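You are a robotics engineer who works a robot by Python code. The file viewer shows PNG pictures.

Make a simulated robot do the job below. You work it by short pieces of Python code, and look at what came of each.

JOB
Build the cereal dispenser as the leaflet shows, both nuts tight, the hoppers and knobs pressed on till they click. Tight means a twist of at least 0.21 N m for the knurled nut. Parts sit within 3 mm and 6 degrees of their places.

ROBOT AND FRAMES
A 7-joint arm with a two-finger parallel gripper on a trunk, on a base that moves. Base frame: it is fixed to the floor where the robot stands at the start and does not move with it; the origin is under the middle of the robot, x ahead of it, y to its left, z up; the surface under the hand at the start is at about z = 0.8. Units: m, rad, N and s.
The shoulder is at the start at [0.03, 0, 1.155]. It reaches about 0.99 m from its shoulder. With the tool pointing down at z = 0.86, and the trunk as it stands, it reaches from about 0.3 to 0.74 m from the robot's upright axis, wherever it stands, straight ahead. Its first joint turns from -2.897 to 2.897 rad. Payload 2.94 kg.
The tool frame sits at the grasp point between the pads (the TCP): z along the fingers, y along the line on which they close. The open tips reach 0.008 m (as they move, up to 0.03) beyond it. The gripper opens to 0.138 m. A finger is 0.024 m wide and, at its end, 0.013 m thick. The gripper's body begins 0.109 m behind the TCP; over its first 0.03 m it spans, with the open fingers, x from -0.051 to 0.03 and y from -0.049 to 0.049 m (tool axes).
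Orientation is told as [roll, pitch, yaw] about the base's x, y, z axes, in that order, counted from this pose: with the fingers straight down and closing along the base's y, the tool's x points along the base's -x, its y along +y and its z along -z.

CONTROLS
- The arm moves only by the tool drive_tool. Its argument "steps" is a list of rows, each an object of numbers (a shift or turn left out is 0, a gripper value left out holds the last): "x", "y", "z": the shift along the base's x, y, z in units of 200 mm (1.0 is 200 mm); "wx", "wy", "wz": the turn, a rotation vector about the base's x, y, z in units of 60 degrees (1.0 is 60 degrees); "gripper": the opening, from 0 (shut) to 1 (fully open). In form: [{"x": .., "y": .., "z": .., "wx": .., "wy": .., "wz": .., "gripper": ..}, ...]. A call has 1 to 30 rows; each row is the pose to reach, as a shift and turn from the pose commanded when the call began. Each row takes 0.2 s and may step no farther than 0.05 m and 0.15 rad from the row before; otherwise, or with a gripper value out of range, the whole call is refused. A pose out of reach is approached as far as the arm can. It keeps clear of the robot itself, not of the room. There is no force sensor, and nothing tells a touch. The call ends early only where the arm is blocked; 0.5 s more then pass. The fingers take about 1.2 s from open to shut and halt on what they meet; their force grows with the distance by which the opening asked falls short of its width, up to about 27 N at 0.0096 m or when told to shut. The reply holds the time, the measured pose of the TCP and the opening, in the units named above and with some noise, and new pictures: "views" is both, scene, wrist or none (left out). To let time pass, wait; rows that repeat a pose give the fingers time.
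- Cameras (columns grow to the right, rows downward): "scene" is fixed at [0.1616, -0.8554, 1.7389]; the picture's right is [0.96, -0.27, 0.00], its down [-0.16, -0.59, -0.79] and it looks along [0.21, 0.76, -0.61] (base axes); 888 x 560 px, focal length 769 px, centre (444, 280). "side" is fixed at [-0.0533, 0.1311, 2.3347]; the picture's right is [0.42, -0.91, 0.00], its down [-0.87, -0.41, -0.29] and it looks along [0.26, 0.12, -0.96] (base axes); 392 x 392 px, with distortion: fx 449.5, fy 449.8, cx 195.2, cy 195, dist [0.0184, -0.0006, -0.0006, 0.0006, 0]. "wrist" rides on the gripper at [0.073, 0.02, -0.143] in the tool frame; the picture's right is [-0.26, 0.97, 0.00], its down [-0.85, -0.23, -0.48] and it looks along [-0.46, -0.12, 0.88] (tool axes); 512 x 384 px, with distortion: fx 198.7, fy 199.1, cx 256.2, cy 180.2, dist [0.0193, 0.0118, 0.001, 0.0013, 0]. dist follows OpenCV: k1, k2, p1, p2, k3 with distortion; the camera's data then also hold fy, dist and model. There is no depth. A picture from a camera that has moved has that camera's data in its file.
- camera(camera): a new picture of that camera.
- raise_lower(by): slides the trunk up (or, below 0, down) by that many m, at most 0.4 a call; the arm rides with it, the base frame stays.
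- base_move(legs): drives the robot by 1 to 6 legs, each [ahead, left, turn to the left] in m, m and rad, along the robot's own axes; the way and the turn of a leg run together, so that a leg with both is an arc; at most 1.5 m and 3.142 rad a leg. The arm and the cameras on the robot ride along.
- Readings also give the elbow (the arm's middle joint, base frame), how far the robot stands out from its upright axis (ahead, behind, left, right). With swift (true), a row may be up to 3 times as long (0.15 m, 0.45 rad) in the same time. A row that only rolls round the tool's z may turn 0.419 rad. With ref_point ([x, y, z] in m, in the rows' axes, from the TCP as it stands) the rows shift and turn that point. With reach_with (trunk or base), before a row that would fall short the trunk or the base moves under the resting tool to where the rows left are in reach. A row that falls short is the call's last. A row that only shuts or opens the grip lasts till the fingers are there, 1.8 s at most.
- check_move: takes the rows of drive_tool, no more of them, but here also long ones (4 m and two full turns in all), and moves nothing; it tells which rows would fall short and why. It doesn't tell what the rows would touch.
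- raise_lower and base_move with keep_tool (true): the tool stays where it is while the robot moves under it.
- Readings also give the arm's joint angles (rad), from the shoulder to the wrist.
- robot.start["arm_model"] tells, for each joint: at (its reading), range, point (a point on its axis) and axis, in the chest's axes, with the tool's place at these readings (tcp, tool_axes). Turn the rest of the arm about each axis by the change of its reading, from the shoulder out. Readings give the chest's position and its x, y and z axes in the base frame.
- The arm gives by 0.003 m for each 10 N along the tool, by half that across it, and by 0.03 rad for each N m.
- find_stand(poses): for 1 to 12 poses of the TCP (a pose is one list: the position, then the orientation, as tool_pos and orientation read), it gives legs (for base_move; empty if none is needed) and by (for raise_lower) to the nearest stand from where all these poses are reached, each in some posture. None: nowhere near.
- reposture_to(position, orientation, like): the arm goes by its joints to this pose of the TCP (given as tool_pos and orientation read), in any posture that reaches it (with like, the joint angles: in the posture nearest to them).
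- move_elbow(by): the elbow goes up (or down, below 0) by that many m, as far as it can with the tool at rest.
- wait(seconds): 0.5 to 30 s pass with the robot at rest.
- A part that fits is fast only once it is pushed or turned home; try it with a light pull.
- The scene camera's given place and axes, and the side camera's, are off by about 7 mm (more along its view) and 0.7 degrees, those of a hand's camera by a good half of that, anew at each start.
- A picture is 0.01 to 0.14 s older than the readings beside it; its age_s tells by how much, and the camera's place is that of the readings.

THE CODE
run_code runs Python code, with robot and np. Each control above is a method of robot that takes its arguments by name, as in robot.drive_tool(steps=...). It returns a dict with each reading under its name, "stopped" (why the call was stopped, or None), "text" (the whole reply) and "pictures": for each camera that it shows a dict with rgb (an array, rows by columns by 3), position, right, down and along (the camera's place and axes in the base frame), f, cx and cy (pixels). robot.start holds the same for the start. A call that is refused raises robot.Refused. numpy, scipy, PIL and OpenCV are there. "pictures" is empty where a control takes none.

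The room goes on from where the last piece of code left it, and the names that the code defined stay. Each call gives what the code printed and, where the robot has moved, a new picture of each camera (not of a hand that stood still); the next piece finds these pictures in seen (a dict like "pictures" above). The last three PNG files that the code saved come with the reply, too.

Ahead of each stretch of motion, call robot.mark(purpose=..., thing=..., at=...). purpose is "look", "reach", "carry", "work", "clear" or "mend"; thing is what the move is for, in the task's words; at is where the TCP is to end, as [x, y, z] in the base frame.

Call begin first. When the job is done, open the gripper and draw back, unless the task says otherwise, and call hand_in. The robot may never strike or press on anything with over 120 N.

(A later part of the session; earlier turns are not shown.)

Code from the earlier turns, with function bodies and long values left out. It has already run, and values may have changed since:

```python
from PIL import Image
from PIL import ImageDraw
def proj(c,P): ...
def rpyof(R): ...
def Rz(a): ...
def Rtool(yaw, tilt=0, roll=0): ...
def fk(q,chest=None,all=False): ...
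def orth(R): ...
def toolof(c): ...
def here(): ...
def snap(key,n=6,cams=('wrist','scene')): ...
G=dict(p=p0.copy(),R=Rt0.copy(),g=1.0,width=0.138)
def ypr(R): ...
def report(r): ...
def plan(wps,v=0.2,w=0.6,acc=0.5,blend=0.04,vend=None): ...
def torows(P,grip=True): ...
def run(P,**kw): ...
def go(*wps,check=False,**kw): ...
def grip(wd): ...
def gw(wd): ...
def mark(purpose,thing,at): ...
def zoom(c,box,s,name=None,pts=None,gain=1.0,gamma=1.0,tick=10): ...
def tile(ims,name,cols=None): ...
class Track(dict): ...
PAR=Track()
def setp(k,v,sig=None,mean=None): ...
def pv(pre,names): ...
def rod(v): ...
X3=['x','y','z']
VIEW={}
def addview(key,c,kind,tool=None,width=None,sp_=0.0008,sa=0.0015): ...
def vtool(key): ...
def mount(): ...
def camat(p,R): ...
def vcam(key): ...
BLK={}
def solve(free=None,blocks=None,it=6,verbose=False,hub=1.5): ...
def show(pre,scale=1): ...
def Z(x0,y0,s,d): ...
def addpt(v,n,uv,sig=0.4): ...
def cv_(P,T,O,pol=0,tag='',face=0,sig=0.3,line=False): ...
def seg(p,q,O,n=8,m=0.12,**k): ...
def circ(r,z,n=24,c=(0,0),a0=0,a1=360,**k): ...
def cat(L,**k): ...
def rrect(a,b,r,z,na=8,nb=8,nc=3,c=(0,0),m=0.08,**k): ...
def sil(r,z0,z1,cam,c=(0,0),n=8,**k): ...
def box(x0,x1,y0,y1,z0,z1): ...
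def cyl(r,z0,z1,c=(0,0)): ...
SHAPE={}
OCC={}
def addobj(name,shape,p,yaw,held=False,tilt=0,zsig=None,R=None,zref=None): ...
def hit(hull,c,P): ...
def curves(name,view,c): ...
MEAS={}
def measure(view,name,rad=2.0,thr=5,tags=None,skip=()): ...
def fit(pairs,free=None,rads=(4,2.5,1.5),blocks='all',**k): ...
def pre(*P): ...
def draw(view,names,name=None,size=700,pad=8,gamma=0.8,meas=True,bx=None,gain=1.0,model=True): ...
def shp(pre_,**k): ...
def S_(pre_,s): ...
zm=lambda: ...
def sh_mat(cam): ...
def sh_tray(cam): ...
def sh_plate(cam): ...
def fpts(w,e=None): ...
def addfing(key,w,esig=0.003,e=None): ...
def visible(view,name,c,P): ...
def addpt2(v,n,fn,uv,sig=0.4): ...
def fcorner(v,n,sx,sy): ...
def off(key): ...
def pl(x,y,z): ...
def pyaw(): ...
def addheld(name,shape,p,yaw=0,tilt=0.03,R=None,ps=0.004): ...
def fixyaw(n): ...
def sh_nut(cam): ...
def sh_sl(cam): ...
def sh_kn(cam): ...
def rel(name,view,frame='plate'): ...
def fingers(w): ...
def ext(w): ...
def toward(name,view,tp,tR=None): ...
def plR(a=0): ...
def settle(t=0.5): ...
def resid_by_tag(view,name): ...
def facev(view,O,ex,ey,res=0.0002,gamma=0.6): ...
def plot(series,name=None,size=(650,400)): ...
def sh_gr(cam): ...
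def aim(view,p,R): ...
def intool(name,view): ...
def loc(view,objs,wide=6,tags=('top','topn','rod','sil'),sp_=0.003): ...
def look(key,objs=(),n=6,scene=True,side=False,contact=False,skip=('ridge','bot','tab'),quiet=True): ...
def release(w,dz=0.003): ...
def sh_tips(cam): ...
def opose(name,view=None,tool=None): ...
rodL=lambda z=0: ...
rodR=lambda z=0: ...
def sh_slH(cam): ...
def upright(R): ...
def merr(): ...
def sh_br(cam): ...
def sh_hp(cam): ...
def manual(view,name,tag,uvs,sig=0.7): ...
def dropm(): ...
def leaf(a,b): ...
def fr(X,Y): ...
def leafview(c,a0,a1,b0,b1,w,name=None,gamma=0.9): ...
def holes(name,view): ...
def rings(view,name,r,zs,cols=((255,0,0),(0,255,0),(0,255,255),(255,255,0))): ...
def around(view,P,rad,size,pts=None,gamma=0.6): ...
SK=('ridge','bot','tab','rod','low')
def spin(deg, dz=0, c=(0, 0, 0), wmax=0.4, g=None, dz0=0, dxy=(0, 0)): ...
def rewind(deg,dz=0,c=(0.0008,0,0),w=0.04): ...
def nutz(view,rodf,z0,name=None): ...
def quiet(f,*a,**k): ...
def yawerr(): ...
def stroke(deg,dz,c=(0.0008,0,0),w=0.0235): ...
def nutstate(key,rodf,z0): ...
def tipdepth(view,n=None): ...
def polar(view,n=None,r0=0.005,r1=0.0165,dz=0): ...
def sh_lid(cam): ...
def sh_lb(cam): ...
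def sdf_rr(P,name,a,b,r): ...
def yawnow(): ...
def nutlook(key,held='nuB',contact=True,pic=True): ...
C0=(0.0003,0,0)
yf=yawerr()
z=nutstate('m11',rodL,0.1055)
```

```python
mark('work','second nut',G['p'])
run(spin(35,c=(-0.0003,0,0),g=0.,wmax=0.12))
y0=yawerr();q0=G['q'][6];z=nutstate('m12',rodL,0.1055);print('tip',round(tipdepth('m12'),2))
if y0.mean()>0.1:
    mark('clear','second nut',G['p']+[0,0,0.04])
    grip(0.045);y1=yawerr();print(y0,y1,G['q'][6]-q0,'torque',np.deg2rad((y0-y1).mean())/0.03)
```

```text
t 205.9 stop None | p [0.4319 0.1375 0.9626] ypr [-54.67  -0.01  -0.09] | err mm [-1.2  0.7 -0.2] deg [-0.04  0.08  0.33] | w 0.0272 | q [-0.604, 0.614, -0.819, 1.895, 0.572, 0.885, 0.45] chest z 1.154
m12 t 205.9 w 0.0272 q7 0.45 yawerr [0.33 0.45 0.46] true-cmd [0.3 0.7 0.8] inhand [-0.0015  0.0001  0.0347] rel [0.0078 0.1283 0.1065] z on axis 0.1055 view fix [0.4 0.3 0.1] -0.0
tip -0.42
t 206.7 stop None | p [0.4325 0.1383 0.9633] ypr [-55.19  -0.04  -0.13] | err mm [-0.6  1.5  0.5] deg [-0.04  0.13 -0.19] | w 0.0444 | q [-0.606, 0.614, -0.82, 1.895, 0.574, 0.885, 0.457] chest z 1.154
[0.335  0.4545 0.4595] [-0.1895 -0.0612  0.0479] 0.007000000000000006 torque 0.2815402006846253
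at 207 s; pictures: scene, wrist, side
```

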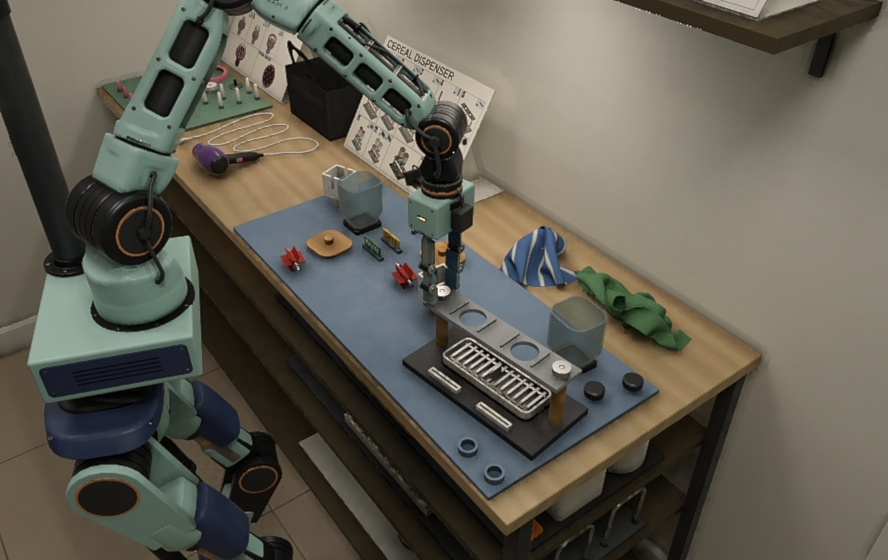

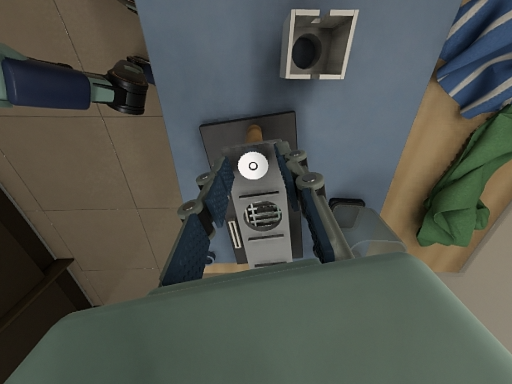

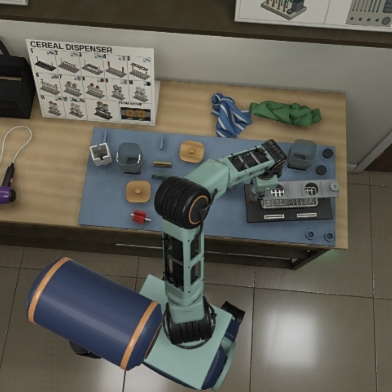

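```python
for k in list(BLK):
    if k.startswith('e:') and k.split(':')[1] in('n8','n10','n11','n12','n13','n14','n15','n16','n17','n18','m7','m8','m9'):BLK.pop(k)
shp('HS',a=0.025,b=0.028,h=0.08,t=(0.003,0.0005),sw=(0.005,0.001),sw2=(0.005,0.001),sd=0.028,sd2=0.028,zb=0.026,sr=0.02)
def sh_hs(cam):
    a,b,h,t,sw,sw2,sd,sd2,zb,sr=S_('HS','a b h t sw sw2 sd sd2 zb sr');O=[];I=[];Sl=[];Vv=[];B=[]
    for s,w_,d_ in((1,sw,sd),(-1,sw2,sd2)):
        O+=[seg((-a,s*b,h),(a,s*b,h),(0,s,0),8)];I+=[seg((-a+t,s*(b-t),h),(a-t,s*(b-t),h),(0,s,0),8)]
        for u in(1,-1):
            O+=[seg((s*a,u*w_,h),(s*a,u*b,h),(s,0,0),4,0.2)];I+=[seg((s*(a-t),u*w_,h),(s*(a-t),u*(b-t),h),(s,0,0),4,0.2)]
            Sl+=[seg((s*a,u*w_,h),(s*(a-t),u*w_,h),(0,-u,0),1,0.5)]
    L=[cat(O,pol=1,tag='top'),cat(I,pol=-1,tag='in'),cat(Sl,pol=1,tag='slotw',sig=0.5)]
    fx=[cam[0]>a,cam[0]<-a];fy=[cam[1]>b,cam[1]<-b]
    for i,s in enumerate((1,-1)):
        for j,u in enumerate((1,-1)):
            c_=seg((s*a,u*b,zb),(s*a,u*b,h),(0,u,0) if fx[i] else (s,0,0),6,0.1,tag='vert' if fx[i]!=fy[j] else 'bot',sig=0.5);L.append(c_)
    L.append(rrect(a,b,0,zb,5,5,0,m=0.06,face=1,pol=0,tag='under',sig=0.7))
    L.append(circ(sr,0,24,face=1,tag='spout',sig=1.0))
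    return L
SHAPE['housing']=sh_hs;OCC['housing']=lambda s:[] if s else [box(-.025,.025,-.028,.028,.026,.08),cyl(.02,0,.026)]
c1=np.mean([pv('Ph1%s.'%k,X3) for k in('FL','BL','BR','FR')],0);print(c1)
addobj('hs1','housing',(c1[0],c1[1],0),19+90,zsig=0,zref=zm)
FL2,BL2=pv('Ph2FL.',X3),pv('Ph2BL.',X3);d_=(BL2-FL2)[:2];print(np.linalg.norm(d_),np.rad2deg(np.arctan2(d_[1],d_[0])));d_/=np.linalg.norm(d_)
c2=(FL2+BL2)[:2]/2+0.028*np.array([d_[1],-d_[0]]);addobj('hs2','housing',(c2[0],c2[1],0),np.rad2deg(np.arctan2(d_[1],d_[0])),zsig=0,zref=zm)
hv=[(v,'hs1') for v in['s0','w0','w1','l1','a4','a6','g1','m1','m5','m10','m11','m12']]+[(v,'hs2') for v in['w1','r1','m1','t1']]
fit(hv,free=pre('hs','HS'),rads=(4,3),tags=('top','in','vert'))
fit(hv,free=pre('hs','HS'),rads=(3,2,1.5))
for k in['hs1.','hs2.','HS.']:show(k)
tile([draw(v,[o],size=420) for v,o in[('s0','hs1'),('l1','hs1'),('a6','hs1'),('m1','hs1'),('m12','hs1'),('m5','hs1'),('w1','hs2'),('m1','hs2')]],'a.png',4)
```

```text
[0.4595 0.2482 0.8882]
0.05313230182454129 42.79280455867078
s0/hs1:76,0.22 w0/hs1:76,0.07 w1/hs1:76,0.11 l1/hs1:76,0.10 a4/hs1:76,0.14 a6/hs1:75,0.09 g1/hs1:40,0.28 m1/hs1:42,0.21 m5/hs1:42,0.10 m10/hs1:69,0.17 m11/hs1:76,0.08 m12/hs1:76,0.17 r1/hs2:42,0.08 t1/hs2:20,0.18
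s0/hs1:98,0.22 w0/hs1:97,0.07 w1/hs1:100,0.11 l1/hs1:100,0.11 a4/hs1:89,0.15 a6/hs1:91,0.08 g1/hs1:49,0.29 m1/hs1:62,0.20 m5/hs1:58,0.11 m10/hs1:82,0.17 m11/hs1:91,0.06 m12/hs1:91,0.18 r1/hs2:50,0.08 m1/hs2:6,0.15 t1/hs2:48,0.20
hs1. x=0.4597(0.0000) y=0.2478(0.0000) z=0.0000(0.0000) c=1.9003(0.0009) a=0.0000(0.0000) b=0.0000(0.0000)
hs2. x=0.3482(0.0000) y=0.6773(0.0000) z=0.0000(0.0000) c=0.7332(0.0019) a=0.0000(0.0000) b=0.0000(0.0000)
HS. a=0.0259(0.0000) b=0.0289(0.0000) h=0.0789(0.0000) t=0.0039(0.0000) sw=0.0045(0.0001) sw2=0.0045(0.0001) sd=0.0280(0.0030) sd2=0.0280(0.0030) zb=0.0235(0.0002) sr=0.0215(0.0002)
at 207 s; pictures: a.png
```

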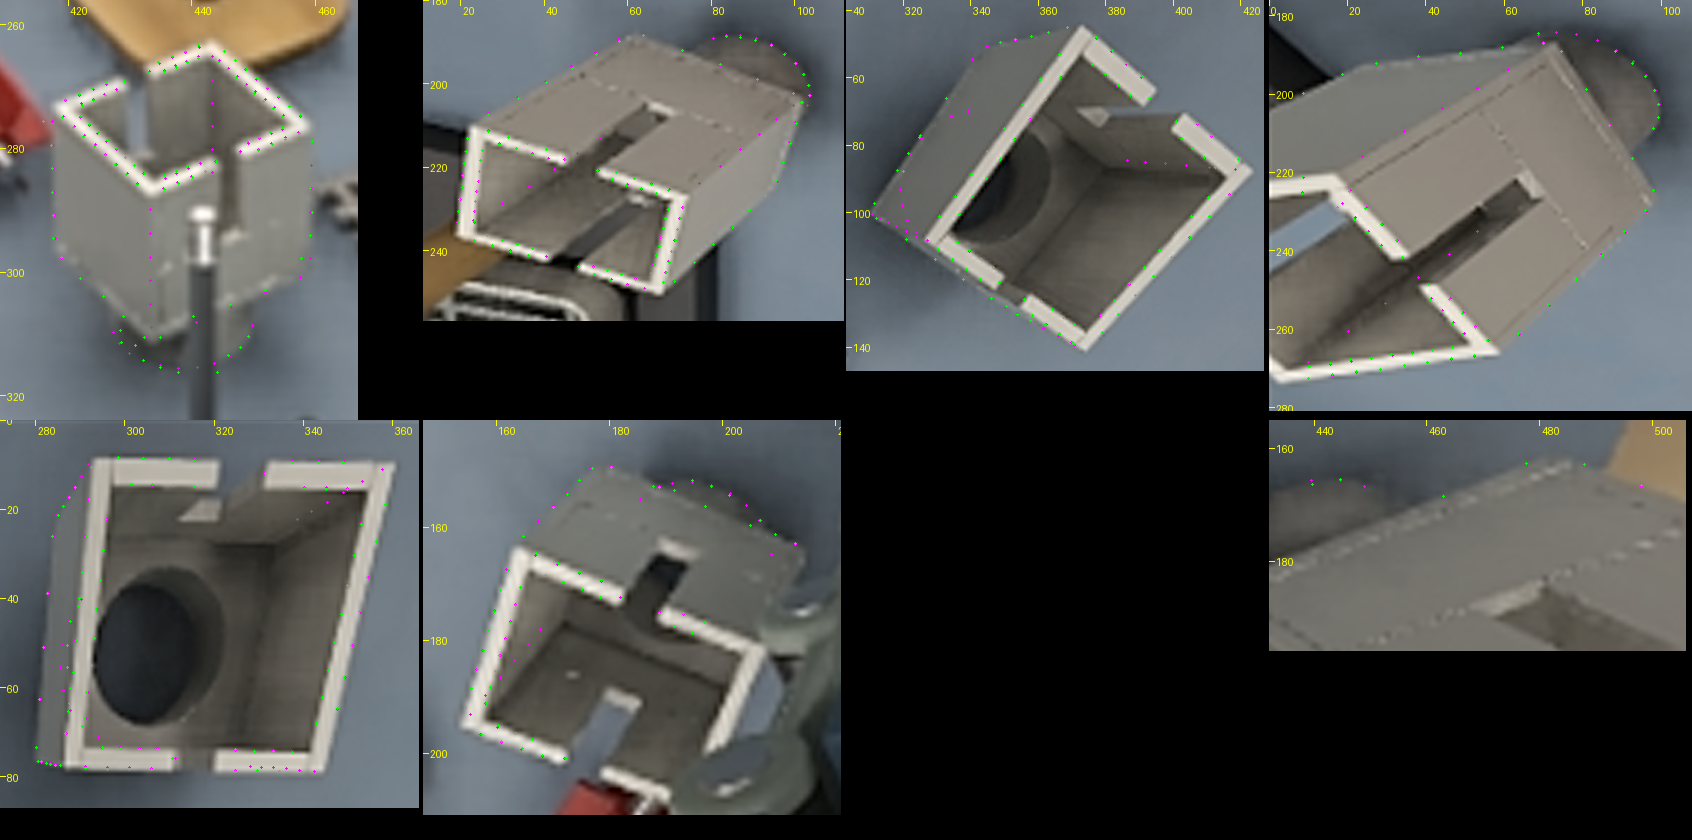

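```python
ims=[]
for v,o,s_ in[('m1','hs1',1),('l1','hs1',1),('m5','hs1',-1),('s0','hs1',-1),('w1','hs2',-1),('t1','hs2',-1)]:
    p,R=opose(o);im=facev(v,p+R@[s_*PAR['HS.a'],-0.033,0.083],R@[0,0.066,0],R@[0,0,-0.066],res=0.00025);I=Image.fromarray(((im/255.)**0.7*255).astype(np.uint8));d=ImageDraw.Draw(I)
    for zz in np.arange(0.02,0.081,0.01):d.line([0,(0.083-zz)/0.00025,8,(0.083-zz)/0.00025],fill=(255,255,0));d.text((10,(0.083-zz)/0.00025-5),'%d'%round(zz*1000),fill=(255,255,0))
    ims.append(I)
tile(ims,'a.png')
p,R=opose('brP');A=[]
for v in['m5','m10','m12','n4']:
    im=facev(v,p+R@[-0.012,-0.1,0.003],R@[0,0.2,0],R@[0.024,0,0],res=0.00025);A.append(Image.fromarray(im).resize((1600,100)))
    d=ImageDraw.Draw(A[-1])
    for y in np.arange(-0.09,0.091,0.01):d.line([(y+.1)*8000,0,(y+.1)*8000,8],fill=(255,0,0));d.text(((y+.1)*8000-6,9),'%d'%round(y*1000),fill=(255,0,0))
tile(A,'b.png',1)
p,R=opose('hs1');yw=np.rad2deg(PAR['hs1.c'])-180
mark('reach','first housing',[p[0],p[1],0.8925])
go(dict(p=G['p']+[0,0,0.035]),dict(p=[p[0],p[1],0.99],R=Rtool(yw),g=gw(0.1)),dict(p=[p[0],p[1],0.935]),v=0.15,blend=0.02)
s=look('h1',['brP','hs1'],skip=SK)
loc('h1',['hs1','plate','brP','lid1'],wide=4,tags=('top','in'));print(intool('hs1','h1'))
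```

```text
t 208.9 stop None | p [0.4609 0.2482 0.9356] ypr [-71.29  -0.15  -0.1 ] | err mm [1.2 0.4 0.6] deg [ 0.11  0.14 -0.17] | w 0.1 | q [-0.78, 0.756, -0.806, 1.772, 0.677, 0.916, 0.918] chest z 1.1539
h1 mean err [1.5 0.8 0.4] [ 0.11  0.15 -0.1 ]
h1/hs1:64,0.06
h1/hs1:90,0.09 h1/plate:27,0.32 h1/brP:13,0.40 h1/lid1:15,0.13
h1. x=0.0010(0.0001) y=0.0013(0.0001) z=0.0004(0.0002) a=-0.0005(0.0010) b=-0.0008(0.0012) c=0.0007(0.0007)
(array([-0.0014, -0.0021,  0.1258]), array([-179.9405,    0.1148,   -0.0746]))
at 209 s; pictures: scene, wrist, side, a.png, b.png
```

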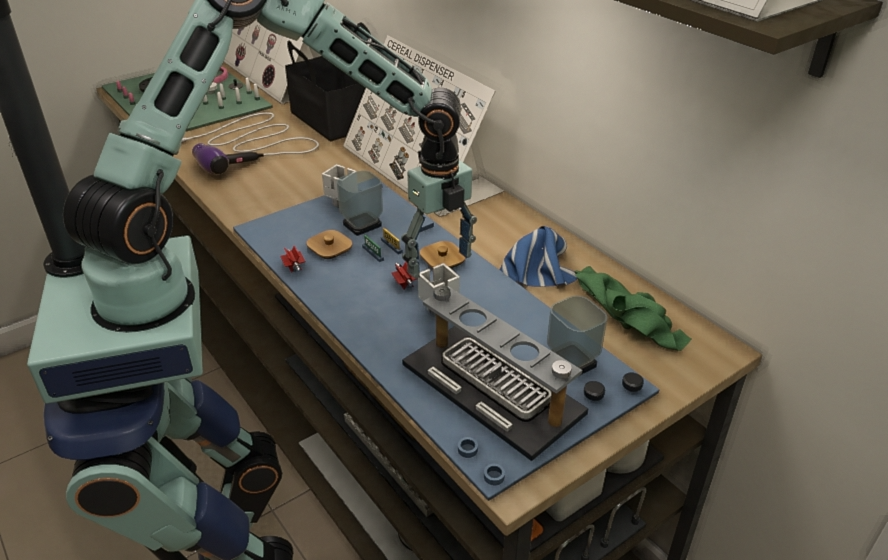

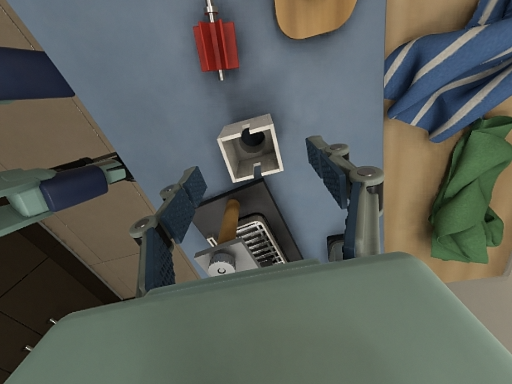

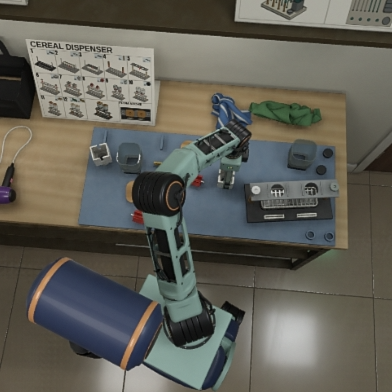

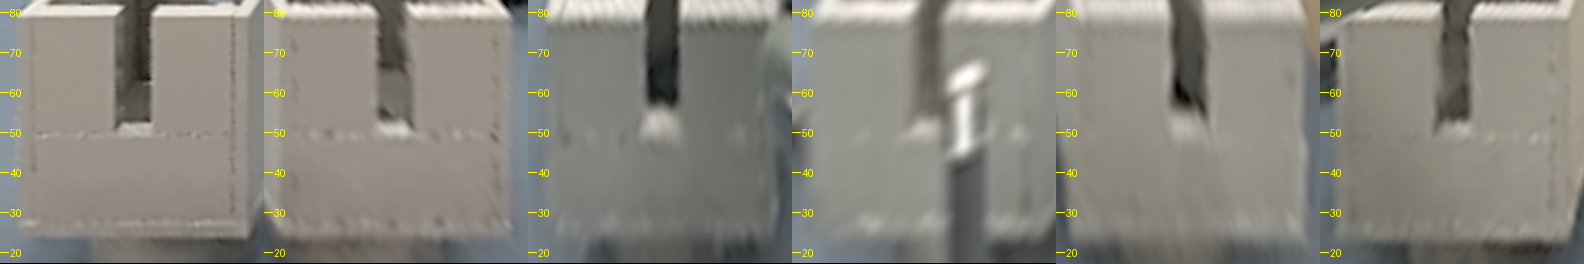

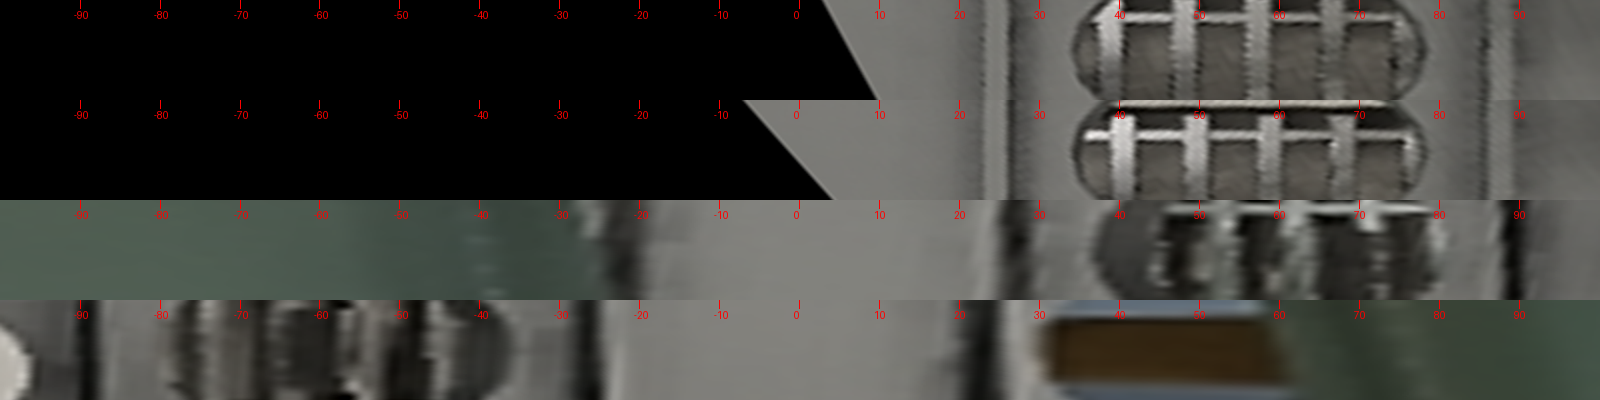

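```python
setp('HS.sd',0.0294,0);setp('HS.sd2',0.0294,0)
p,R=opose('hs1');yw=np.rad2deg(PAR['hs1.c'])-180
k=aim('h1',[p[0],p[1],0.8925],Rtool(yw))
mark('reach','first housing',k['p'])
go(dict(g=gw(0.08),**k),v=0.09)
s=look('h2',['brP','hs1'],skip=SK)
loc('h2',['hs1','plate','brP','lid1'],wide=4,tags=('top','in'));t_,a_=intool('hs1','h2');print(t_,a_)
def br(x,y,z):
    p,R=opose('brP');return p+R@np.array([x,y,z])
def byaw(): return np.rad2deg(PAR['brP.c'])
if np.abs(t_[:2]).max()<0.002 and len(MEAS['e:h2:hs1'][0])>40:
    grip(0.045);s=look('h3',[],skip=SK)
    hv=br(0,-0.056,t_[2]+0.012)
    mark('carry','first housing',br(0,-0.056,t_[2]-0.0235))
    go(dict(p=[G['p'][0],G['p'][1],1.05],R=Rtool(yw+15)),dict(p=[hv[0],hv[1],1.05],R=Rtool(byaw())),dict(p=hv,v=0.06),v=0.18,w=0.68,blend=0.025)
    addheld('hsH','housing',[t_[0],0,t_[2]],tilt=0.01)
    s=look('h4',['brP','slPL','slPR','hsH'],skip=SK+('spout',),n=8)
    fit([('h3','hsH'),('h4','hsH')],free=pre('hsH'),rads=(2.5,1.5),skip=('spout',));show('hsH.')
    loc('h4',['brP','plate','trayP','mat'],wide=4,tags=('top','topn','big'))
    print(rel('hsH','h4'),rel('brP',None))
    tile([draw('h4',['hsH','brP','plate'],size=1000,bx=(110,20,410,230),gamma=0.7),draw('h4S',['hsH','brP'],size=650,bx=(480,275,580,385))],'a.png')
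```

```text
t 210.2 stop None | p [0.458  0.2471 0.8925] ypr [-71.13   0.08   0.14] | err mm [-0.   1.1  0.5] deg [ 0.05 -0.05 -0.06] | w 0.0796 | q [-0.756, 0.824, -0.764, 1.801, 0.756, 0.833, 0.857] chest z 1.1546
h2 mean err [-0.1  0.7  0.9] [ 0.09 -0.08 -0.06]
h2/hs1:64,0.10
h2/hs1:89,0.11 h2/plate:31,0.28 h2/lid1:11,0.12
h2. x=0.0006(0.0000) y=0.0005(0.0001) z=0.0005(0.0001) a=-0.0009(0.0009) b=-0.0005(0.0013) c=0.0004(0.0008)
[0.0006 0.0011 0.0832] [179.9744  -0.1138   0.1877]
t 210.9 stop None | p [0.4585 0.2463 0.8923] ypr [-71.12   0.03   0.24] | err mm [0.5 0.2 0.3] deg [ 0.13 -0.13 -0.05] | w 0.0579 | q [-0.756, 0.826, -0.764, 1.798, 0.757, 0.833, 0.857] chest z 1.1545
h3 mean err [0.3 0.7 0.8] [ 0.11 -0.13 -0.04]
t 215.3 stop None | p [ 0.5238 -0.0248  1.0217] ypr [28.2  -0.13 -0.08] | err mm [ 1.8  1.6 -0.2] deg [-0.13  0.08 -0.18] | w 0.0579 | q [-0.012, 0.723, -0.524, 1.356, 0.372, 1.159, -1.045] chest z 1.1549
h4 mean err [1.1 1.3 0.1] [ 0.02 -0.03 -0.12]
h3/hsH:73,0.08 h4/hsH:73,0.09
hsH. x=0.0004(0.0002) y=0.0002(0.0003) z=0.0833(0.0002) c=0.0002(0.0021) a=0.0047(0.0039) b=0.0004(0.0027)
h4/brP:76,0.12
h4/brP:79,0.17 h4/plate:84,0.09 h4/trayP:48,0.13 h4/mat:32,0.19
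h4. x=0.0000(0.0001) y=-0.0003(0.0002) z=-0.0003(0.0002) a=0.0018(0.0008) b=-0.0009(0.0007) c=0.0010(0.0006)
(array([ 0.008 , -0.0563,  0.1159]), array([-0.0507, -0.1087,  0.3451])) (array([ 0.0075, -0.0006,  0.1043]), array([0.005, 0.   , 0.   ]))
at 215 s; pictures: scene, wrist, side, a.png
```

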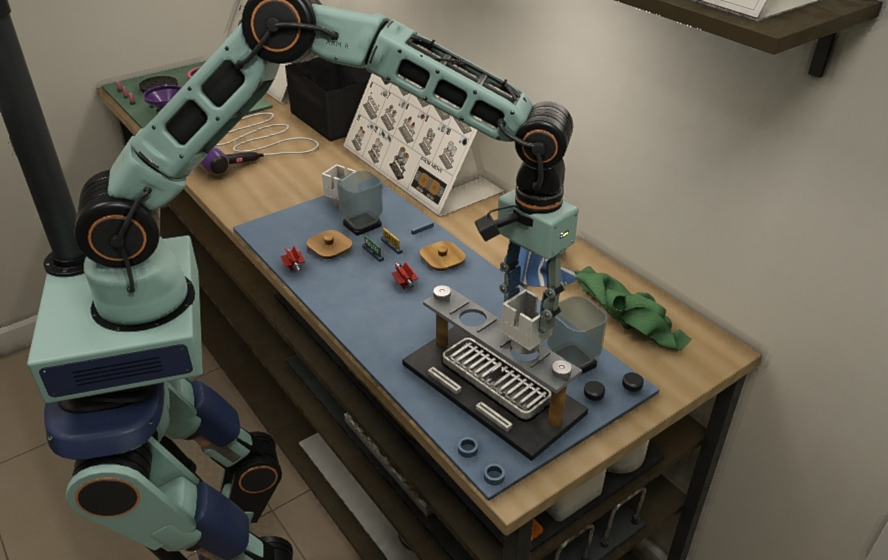

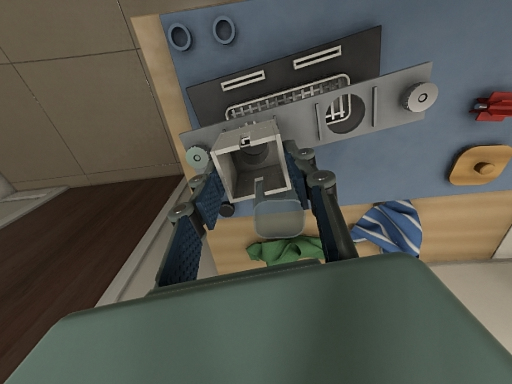

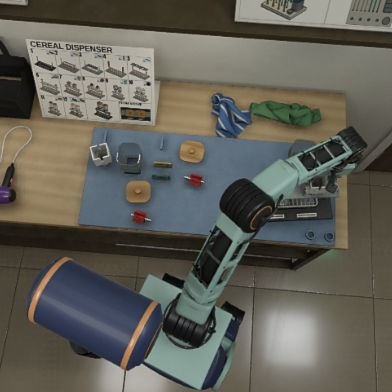

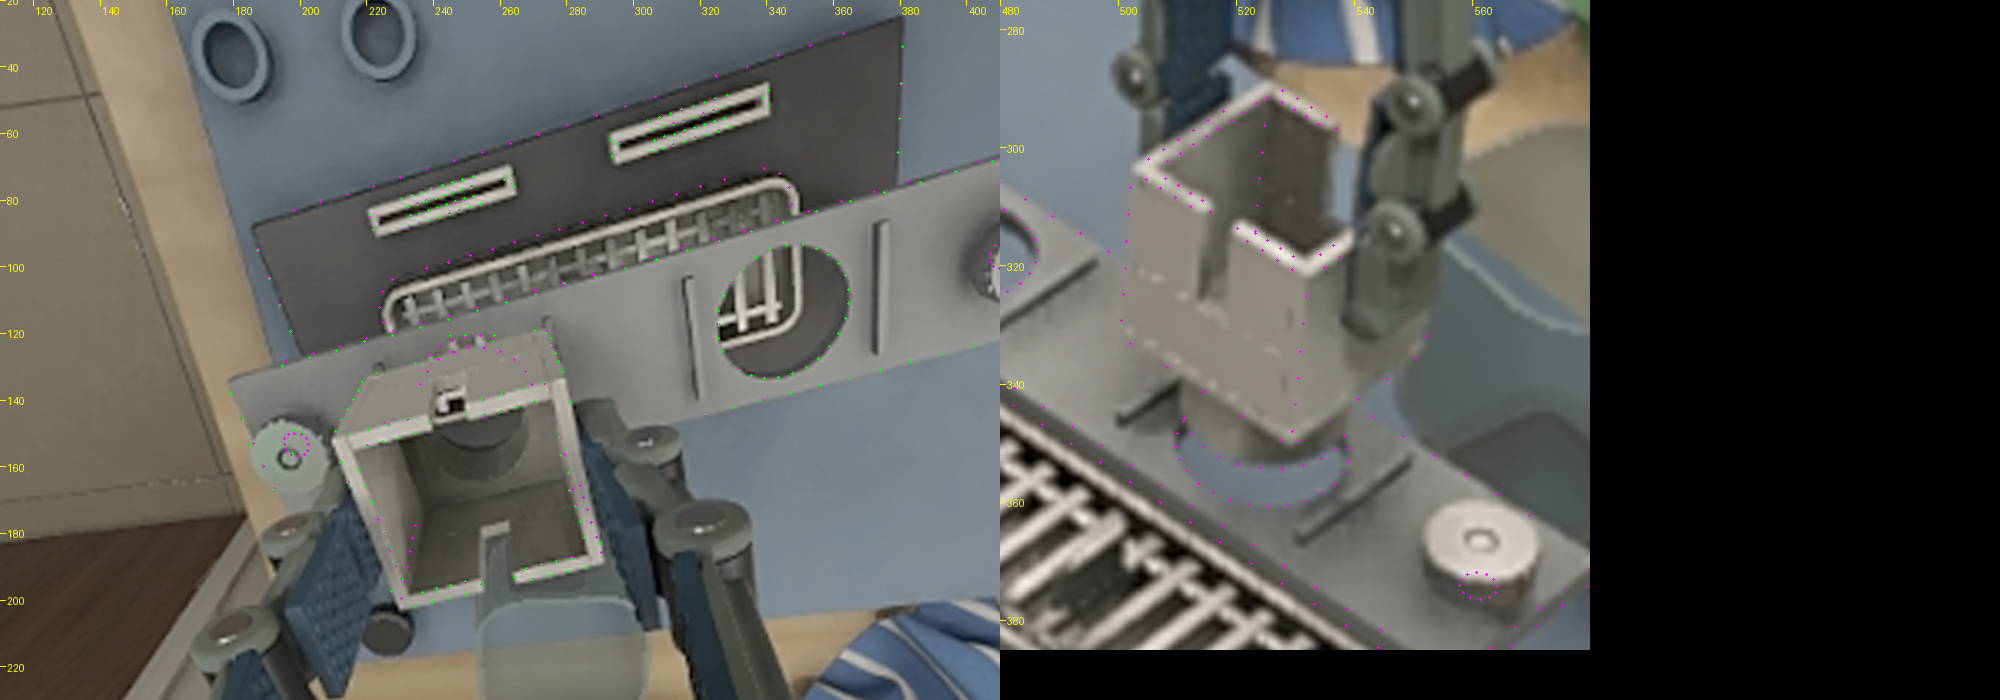

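```python
for k in list(BLK):
    if k.endswith(':brP') and k.split(':')[1] in('n1','n1S','n4','n4S','n5','n6','n7','n9'):BLK.pop(k)
VIEW['h4']['skip']=SK+('spout','hole');VIEW['h4S']['skip']=SK+('hole',)
fit([('h4','brP'),('h4S','brP'),('h4S','hsH'),('h4','hsH')],rads=(1.5,));print(rel('brP',None),rel('hsH','h4'))
k=toward('hsH','h4',br(0,-0.056,-0.0235-0.0005),Rz(byaw()));e0=merr()
mark('carry','first housing',k['p'])
go(dict(p=k['p']+[0,0,0.028],R=k['R']),dict(p=k['p']+[0,0,0.013]),v=0.035,blend=0.002)
e=merr();print(e0,e)
if e[2]-e0[2]<2:
    go(k,v=0.03)
s=look('h5',['brP','slPL','slPR','hsH'],skip=SK+('spout','hole'),contact=True)
loc('h5',['brP','plate','trayP','mat'],wide=4,tags=('top','topn','big'))
addheld('hsH2','housing',pv('hsH.',X3),tilt=0.01);VIEW['h5']['objs']=VIEW['h5S']['objs']=['hsH2'];fit([('h5','hsH2'),('h5S','hsH2')],free=pre('hsH2'),rads=(2.5,1.5));print(rel('hsH2','h5'))
```

```text
h4/brP:74,0.13 h4S/brP:85,0.13 h4S/hsH:69,0.20 h4/hsH:72,0.09
(array([ 0.0077, -0.0005,  0.1043]), array([-0.0997,  0.    ,  0.    ])) (array([ 0.0079, -0.0561,  0.1166]), array([-0.0609,  0.103 ,  0.2694]))
t 216.7 stop None | p [ 0.5232 -0.0252  0.9997] ypr [28.16  0.07 -0.03] | err mm [1.5 1.4 1.1] deg [ 0.2   0.14 -0.18] | w 0.0579 | q [-0.003, 0.745, -0.51, 1.384, 0.38, 1.107, -1.054] chest z 1.1549
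[1.0782 1.2798 0.0865] [0.7737 0.6477 0.7362]
t 217.6 stop None | p [ 0.5222 -0.0258  0.9865] ypr [28.14  0.05 -0.49] | err mm [0.5 0.8 0.8] deg [-0.22 -0.06 -0.2 ] | w 0.0579 | q [-0.007, 0.756, -0.504, 1.405, 0.384, 1.073, -1.056] chest z 1.1549
h5 mean err [0.2 1.3 1.2] [-0.1  -0.02 -0.14]
h5/brP:67,0.18
h5/brP:65,0.10 h5/plate:86,0.11 h5/trayP:48,0.08 h5/mat:31,0.26
h5. x=-0.0004(0.0001) y=-0.0004(0.0001) z=-0.0002(0.0001) a=0.0013(0.0008) b=-0.0005(0.0007) c=-0.0004(0.0005)
h5/hsH2:72,0.11 h5S/hsH2:53,0.14
(array([ 0.0069, -0.0555,  0.0816]), array([-0.0233,  0.1523,  0.0611]))
at 218 s; pictures: scene, wrist, side
```

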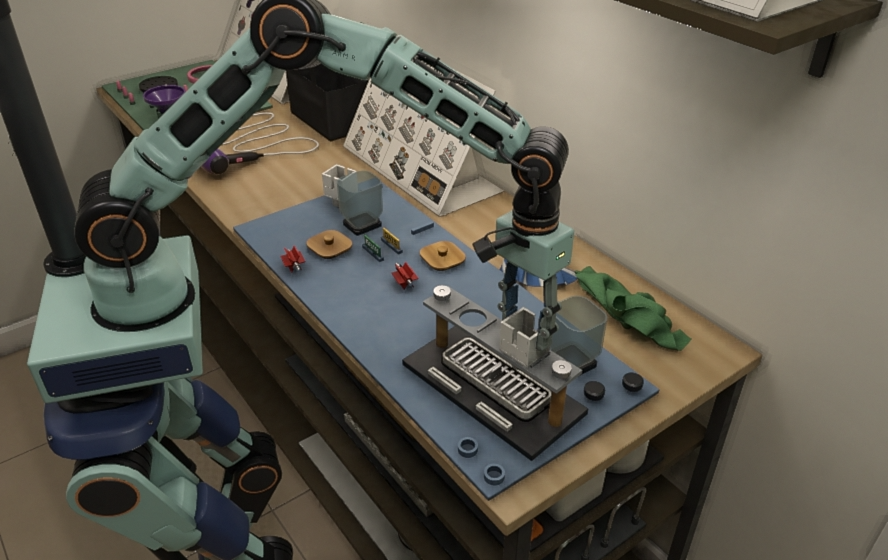

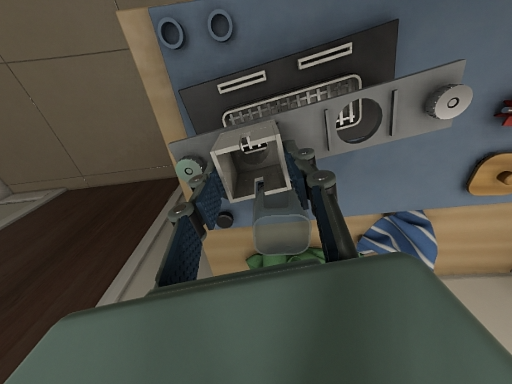

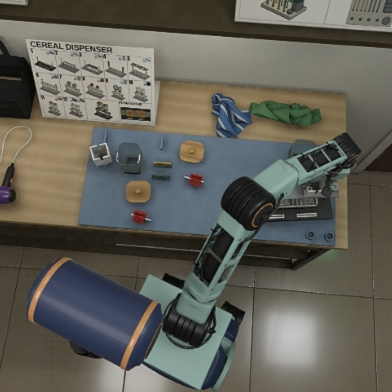

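```python
for k in list(BLK):
    if k.endswith((':hp1',':hp2')):BLK.pop(k)
shp('HP',a=0.0396,b=0.0425,r=0.0245,h=0.1086,ca=0.031,cb=0.034)
def sh_hp(cam):
    a,b,r,h,ca,cb,ch,cr,zb,t=S_('HP','a b r h ca cb ch cr zb t')
    return [rrect(a-t/2,b-t/2,r-t/2,h,6,6,5,pol=1,line=True,tag='rim',sig=0.4),rrect(ca,cb,cr,0.001,8,8,0,face=1,pol=-1,tag='foot',sig=0.6)]
SHAPE['hopper']=sh_hp
OCC['hopper']=lambda s:[] if s else [box(-.038,.038,-.04,.04,.035,.108),box(-.031,.031,-.033,.033,0,.035)]
setp('hp2.c',PAR['hp2.c']+np.pi/2,0.3);setp('hp2.x',0.376,0.02);setp('hp2.y',0.572,0.02)
h1v=[(v,'hp1') for v in['s0','t4','t6','a1','b1','b4','g1','n4','n7','n9']];h2v=[(v,'hp2') for v in['s0','w0','w1','r1','r2','m1','t1']]
fit(h1v+h2v,free=pre('hp','HP'),rads=(4,3,2,1.5),thr=2.5)
for k in['hp1.','hp2.','HP.']:show(k)
tile([draw(v,[o],size=400) for v,o in[('s0','hp1'),('t4','hp1'),('b4','hp1'),('n7','hp1'),('s0','hp2'),('w0','hp2'),('r1','hp2'),('m1','hp2')]],'b.png',4)
tp,tR=vtool('h1');zoom(vcam('h1S'),(395,185,485,285),7,'a.png',[(proj(vcam('h1S'),np.array([[0.012,s_*(0.05+y),ext(0.1)-z] for s_ in(1,-1) for y in(0,0.013,0.02,0.03) for z in(0,0.02,0.04,0.06,0.08)])@tR.T+tp),(255,0,0))])
```

```text
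s0/hp1:60,0.30 t4/hp1:41,0.45 t6/hp1:33,0.29 a1/hp1:41,0.27 b1/hp1:31,0.26 b4/hp1:50,0.36 g1/hp1:43,0.22 n4/hp1:48,0.16 n7/hp1:45,0.33 n9/hp1:44,0.14 s0/hp2:53,0.27 w0/hp2:60,0.14 w1/hp2:30,0.13 r1/hp2:25,0.14 r2/hp2:19,0.38 m1/hp2:30,0.33 t1/hp2:16,0.76
hp1. x=0.6433(0.0001) y=0.0442(0.0001) z=0.0000(0.0000) c=0.2888(0.0035) a=0.0000(0.0000) b=0.0000(0.0000)
hp2. x=0.3759(0.0001) y=0.5731(0.0001) z=0.0000(0.0000) c=1.9439(0.0036) a=0.0000(0.0000) b=0.0000(0.0000)
HP. a=0.0384(0.0003) r=0.0248(0.0003) h=0.1095(0.0001) ca=0.0304(0.0001) ch=0.0120(0.0030) cr=0.0050(0.0030) zb=0.0400(0.0030) t=0.0020(0.0005) b=0.0422(0.0003) cb=0.0342(0.0001)
at 218 s; pictures: b.png, a.png
```

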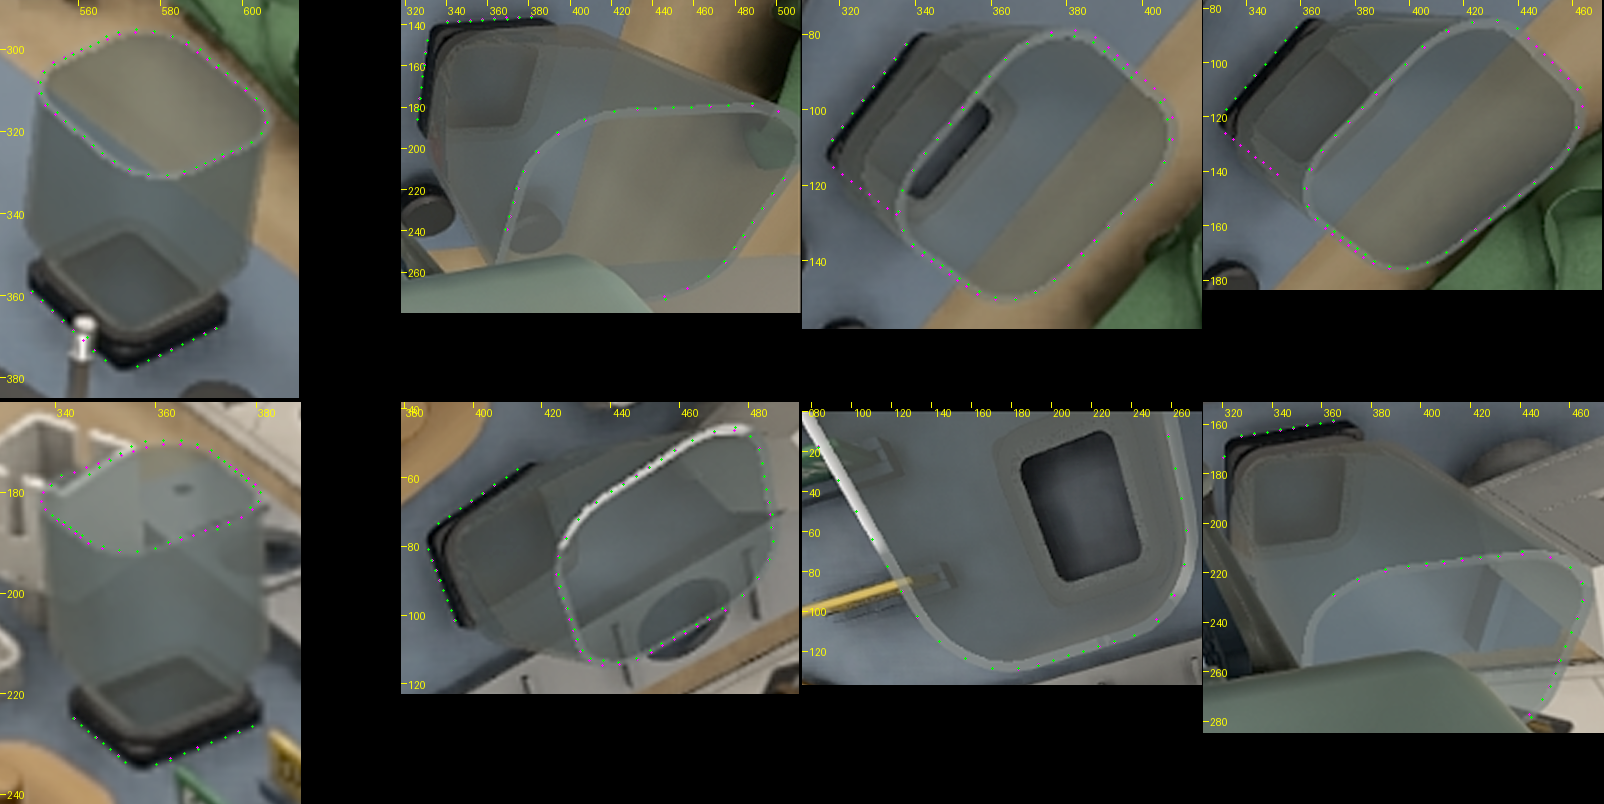

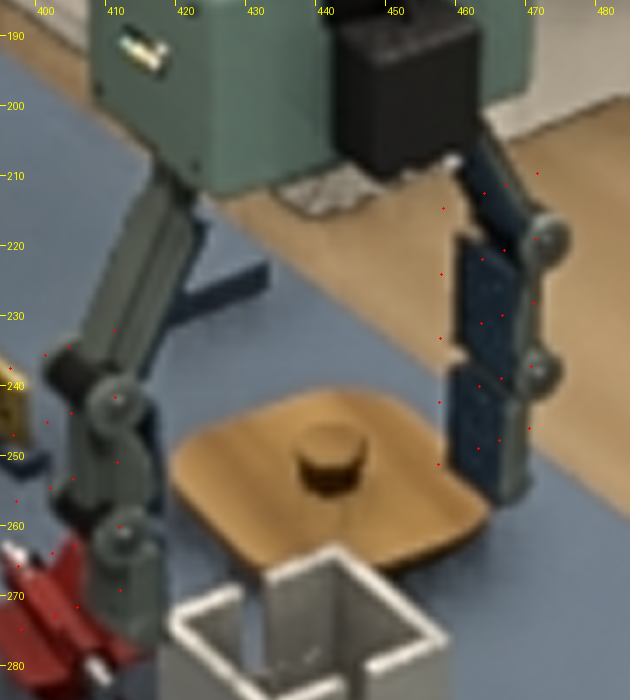

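```python
p,R=opose('hs2');yw=np.rad2deg(PAR['hs2.c'])
for w_ in(0.07,0.08):
    F=np.array([[x,-(w_/2+0.021)] for x in np.linspace(-.015,.015,7)])@Rz(yw)[:2,:2].T+p[:2];print(w_,sdf_rr(F,'hp2',PAR['HP.a'],PAR['HP.b'],PAR['HP.r']).min())
addobj('hsR','housing',opose('hsH2','h5')[0]-[0,0,0.0005],pyaw())
mark('clear','first housing',G['p']+[0,0,0.05])
release(0.075,0.001)
mark('reach','second housing',[p[0],p[1],0.896])
go(dict(p=G['p']+[0,0,0.05]),dict(p=[p[0],p[1],1.0],R=Rtool(yw),g=gw(0.074)),dict(p=[p[0],p[1],0.955]),v=0.25,blend=0.03)
s=look('i1',['hp2','hs2'],skip=SK)
loc('i1',['hs2','hp2','lid2','mat'],wide=4,tags=('top','in'));print(intool('hs2','i1'))
fit([('i1S','hsR')],free=pre('hsR'),rads=(2,1.5),skip=('spout',));print(rel('hsR',None))
draw('i1',['hs2','hp2','lid2'],'a.png',size=900,bx=(60,20,340,230))
```

```text
0.07 0.01125668845748179
0.08 0.006644891410442937
t 218.2 stop None | p [ 0.5221 -0.0254  0.987 ] ypr [28.11  0.05 -0.3 ] | err mm [0.4 1.2 0.4] deg [-0.05  0.03 -0.24] | w 0.0746 | q [-0.003, 0.756, -0.503, 1.405, 0.384, 1.073, -1.058] chest z 1.1549
t 222.6 stop None | p [0.3489 0.6788 0.9545] ypr [41.79 -0.19  0.17] | err mm [ 0.9  1.4 -0.5] deg [ 0.    0.25 -0.23] | w 0.0746 | q [-1.107, 0.97, -0.326, 1.03, 0.295, 1.182, 0.072] chest z 1.1536
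i1 mean err [-0.4  2.   0.5] [ 0.09  0.22 -0.15]
i1/hs2:64,0.09
i1/hs2:88,0.11 i1/hp2:50,0.73 i1/lid2:37,0.30 i1/mat:35,0.24
i1. x=0.0006(0.0001) y=0.0002(0.0001) z=0.0001(0.0002) a=-0.0008(0.0009) b=0.0021(0.0010) c=0.0015(0.0007)
(array([ 0.0005, -0.0013,  0.146 ]), array([ 0.0663, -0.2202, -0.2601]))
i1S/hsR:90,0.15
(array([ 0.009 , -0.0543,  0.0795]), array([-0.0201,  0.    ,  0.    ]))
at 223 s; pictures: scene, wrist, side, a.png
```

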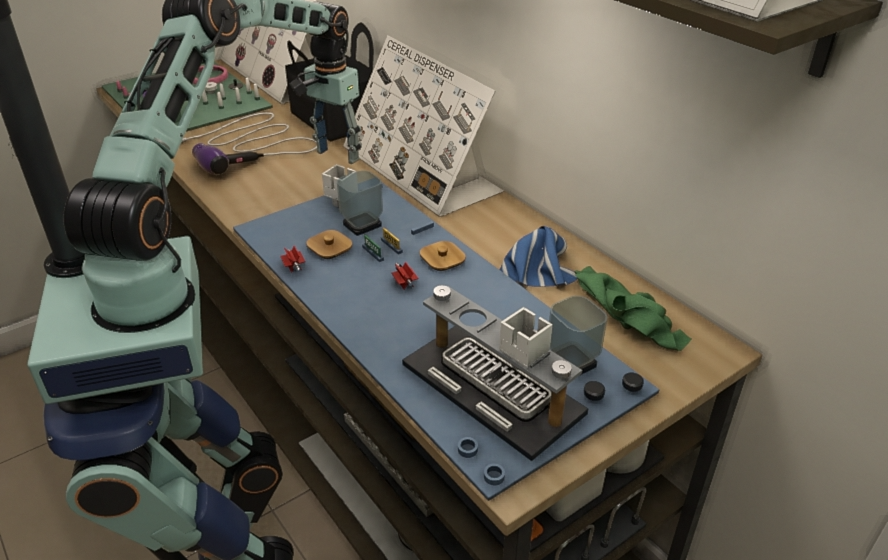

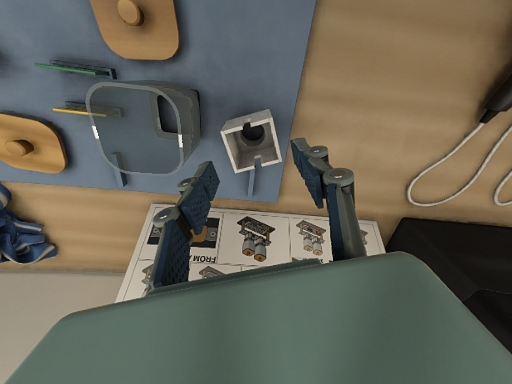

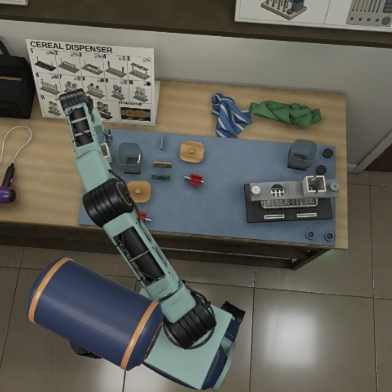

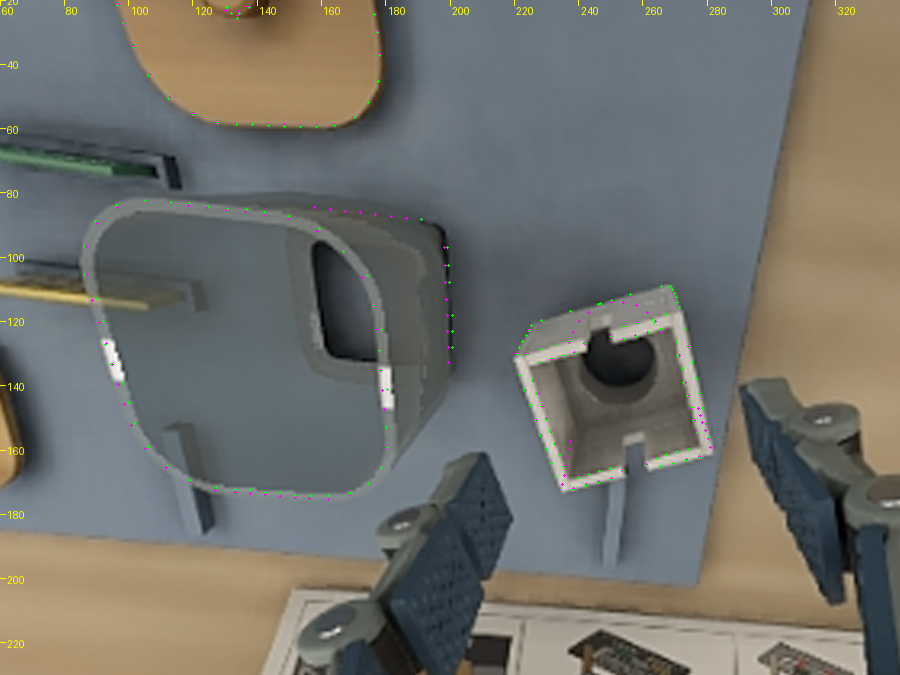

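```python
fit([('i1','hs2'),('i1','hp2')],free=pre('hs2','hp2','i1.'),rads=(2,1.5),thr=2.5)
p,R=opose('hs2');yw=np.rad2deg(PAR['hs2.c'])
k=aim('i1',[p[0],p[1],0.8935],Rtool(yw))
mark('reach','second housing',k['p'])
go(dict(p=k['p']+[0,0,0.04],R=k['R']),k,v=0.09,blend=0.01)
s=look('i2',['hs2'],skip=SK)
loc('i2',['hs2','lid2','mat'],wide=4,tags=('top','in'));t_,a_=intool('hs2','i2');print(t_,a_)
if np.abs(t_[:2]).max()<0.002 and len(MEAS['e:i2:hs2'][0])>40:
    grip(0.045);s=look('i3',[],skip=SK)
    hv=br(0,0.056,t_[2]+0.011)
    mark('carry','second housing',br(0,0.056,t_[2]-0.0235))
    go(dict(p=[G['p'][0],G['p'][1],1.055],v=0.15),dict(p=[hv[0],hv[1],1.055],R=Rtool(byaw())),dict(p=hv,v=0.06),v=0.22,w=0.68,blend=0.03)
    addheld('hsB','housing',[t_[0],0,t_[2]],tilt=0.01)
    s=look('i4',['brP','slPL','slPR','hsB','hsR'],skip=SK+('spout','hole'),n=8)
    fit([('i3','hsB'),('i4','hsB')],free=pre('hsB'),rads=(2.5,1.5),skip=('spout',));show('hsB.')
    loc('i4',['plate','brP','trayP','mat'],wide=4,tags=('top','topn','big'))
    fit([('i4','hsR'),('i4S','hsR'),('i4S','hsB'),('i4','hsB')],free=pre('hsR','hsB'),rads=(3,1.5))
    print(rel('hsB','i4'),rel('hsR',None))
    tile([draw('i4',['hsB','hsR','brP','plate'],size=1000,bx=(80,20,380,230),gamma=0.7),draw('i4S',['hsB','hsR','brP'],size=650,bx=(435,245,555,375))],'a.png')
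```

```text
i1/hs2:92,0.10 i1/hp2:53,0.65
t 224.1 stop None | p [0.3492 0.6775 0.8919] ypr [41.75  0.21 -0.24] | err mm [ 1.5  1.3 -1.2] deg [ 0.01  0.01 -0.34] | w 0.0746 | q [-1.103, 1.044, -0.305, 1.075, 0.298, 1.059, 0.066] chest z 1.1536
i2 mean err [ 0.6  1.6 -0.4] [ 0.09  0.02 -0.22]
i2/hs2:64,0.15
i2/hs2:89,0.13 i2/lid2:25,0.15 i2/mat:27,0.25
i2. x=0.0001(0.0001) y=-0.0003(0.0001) z=-0.0000(0.0002) a=-0.0018(0.0009) b=-0.0005(0.0011) c=-0.0011(0.0008)
[-0.0001  0.0009  0.0834] [0.1983 0.2027 0.2685]
t 224.8 stop None | p [0.3489 0.6777 0.8919] ypr [41.75  0.21 -0.19] | err mm [ 1.3  1.5 -1.1] deg [ 0.04  0.03 -0.34] | w 0.058 | q [-1.103, 1.044, -0.305, 1.075, 0.298, 1.059, 0.066] chest z 1.1536
i3 mean err [ 0.5  1.7 -0.4] [ 0.13  0.05 -0.22]
t 230.3 stop None | p [0.4694 0.0735 1.0201] ypr [28.43  0.1   0.14] | err mm [ 0.5  1.5 -0.8] deg [ 0.17 -0.02  0.16] | w 0.058 | q [-0.271, 0.536, -0.576, 1.686, 0.335, 1.021, -0.918] chest z 1.1547
i4 mean err [0.4 1.3 0.3] [ 0.17 -0.02  0.27]
i3/hsB:75,0.09 i4/hsB:76,0.08
hsB. x=-0.0002(0.0002) y=0.0005(0.0003) z=0.0829(0.0002) c=0.0038(0.0020) a=0.0090(0.0039) b=0.0021(0.0027)
i4/plate:10,0.10
i4/plate:85,0.07 i4/brP:36,0.17 i4/trayP:48,0.11 i4/mat:36,0.11
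i4. x=0.0004(0.0002) y=0.0000(0.0002) z=-0.0000(0.0002) a=-0.0002(0.0009) b=0.0001(0.0010) c=0.0007(0.0006)
i4/hsR:71,0.08 i4S/hsR:89,0.15 i4S/hsB:61,0.16 i4/hsB:75,0.08
(array([0.0088, 0.0565, 0.116 ]), array([0.4319, 0.1168, 0.6022])) (array([ 0.0071, -0.0557,  0.0815]), array([-0.1422,  0.    ,  0.    ]))
at 230 s; pictures: scene, wrist, side, a.png
```

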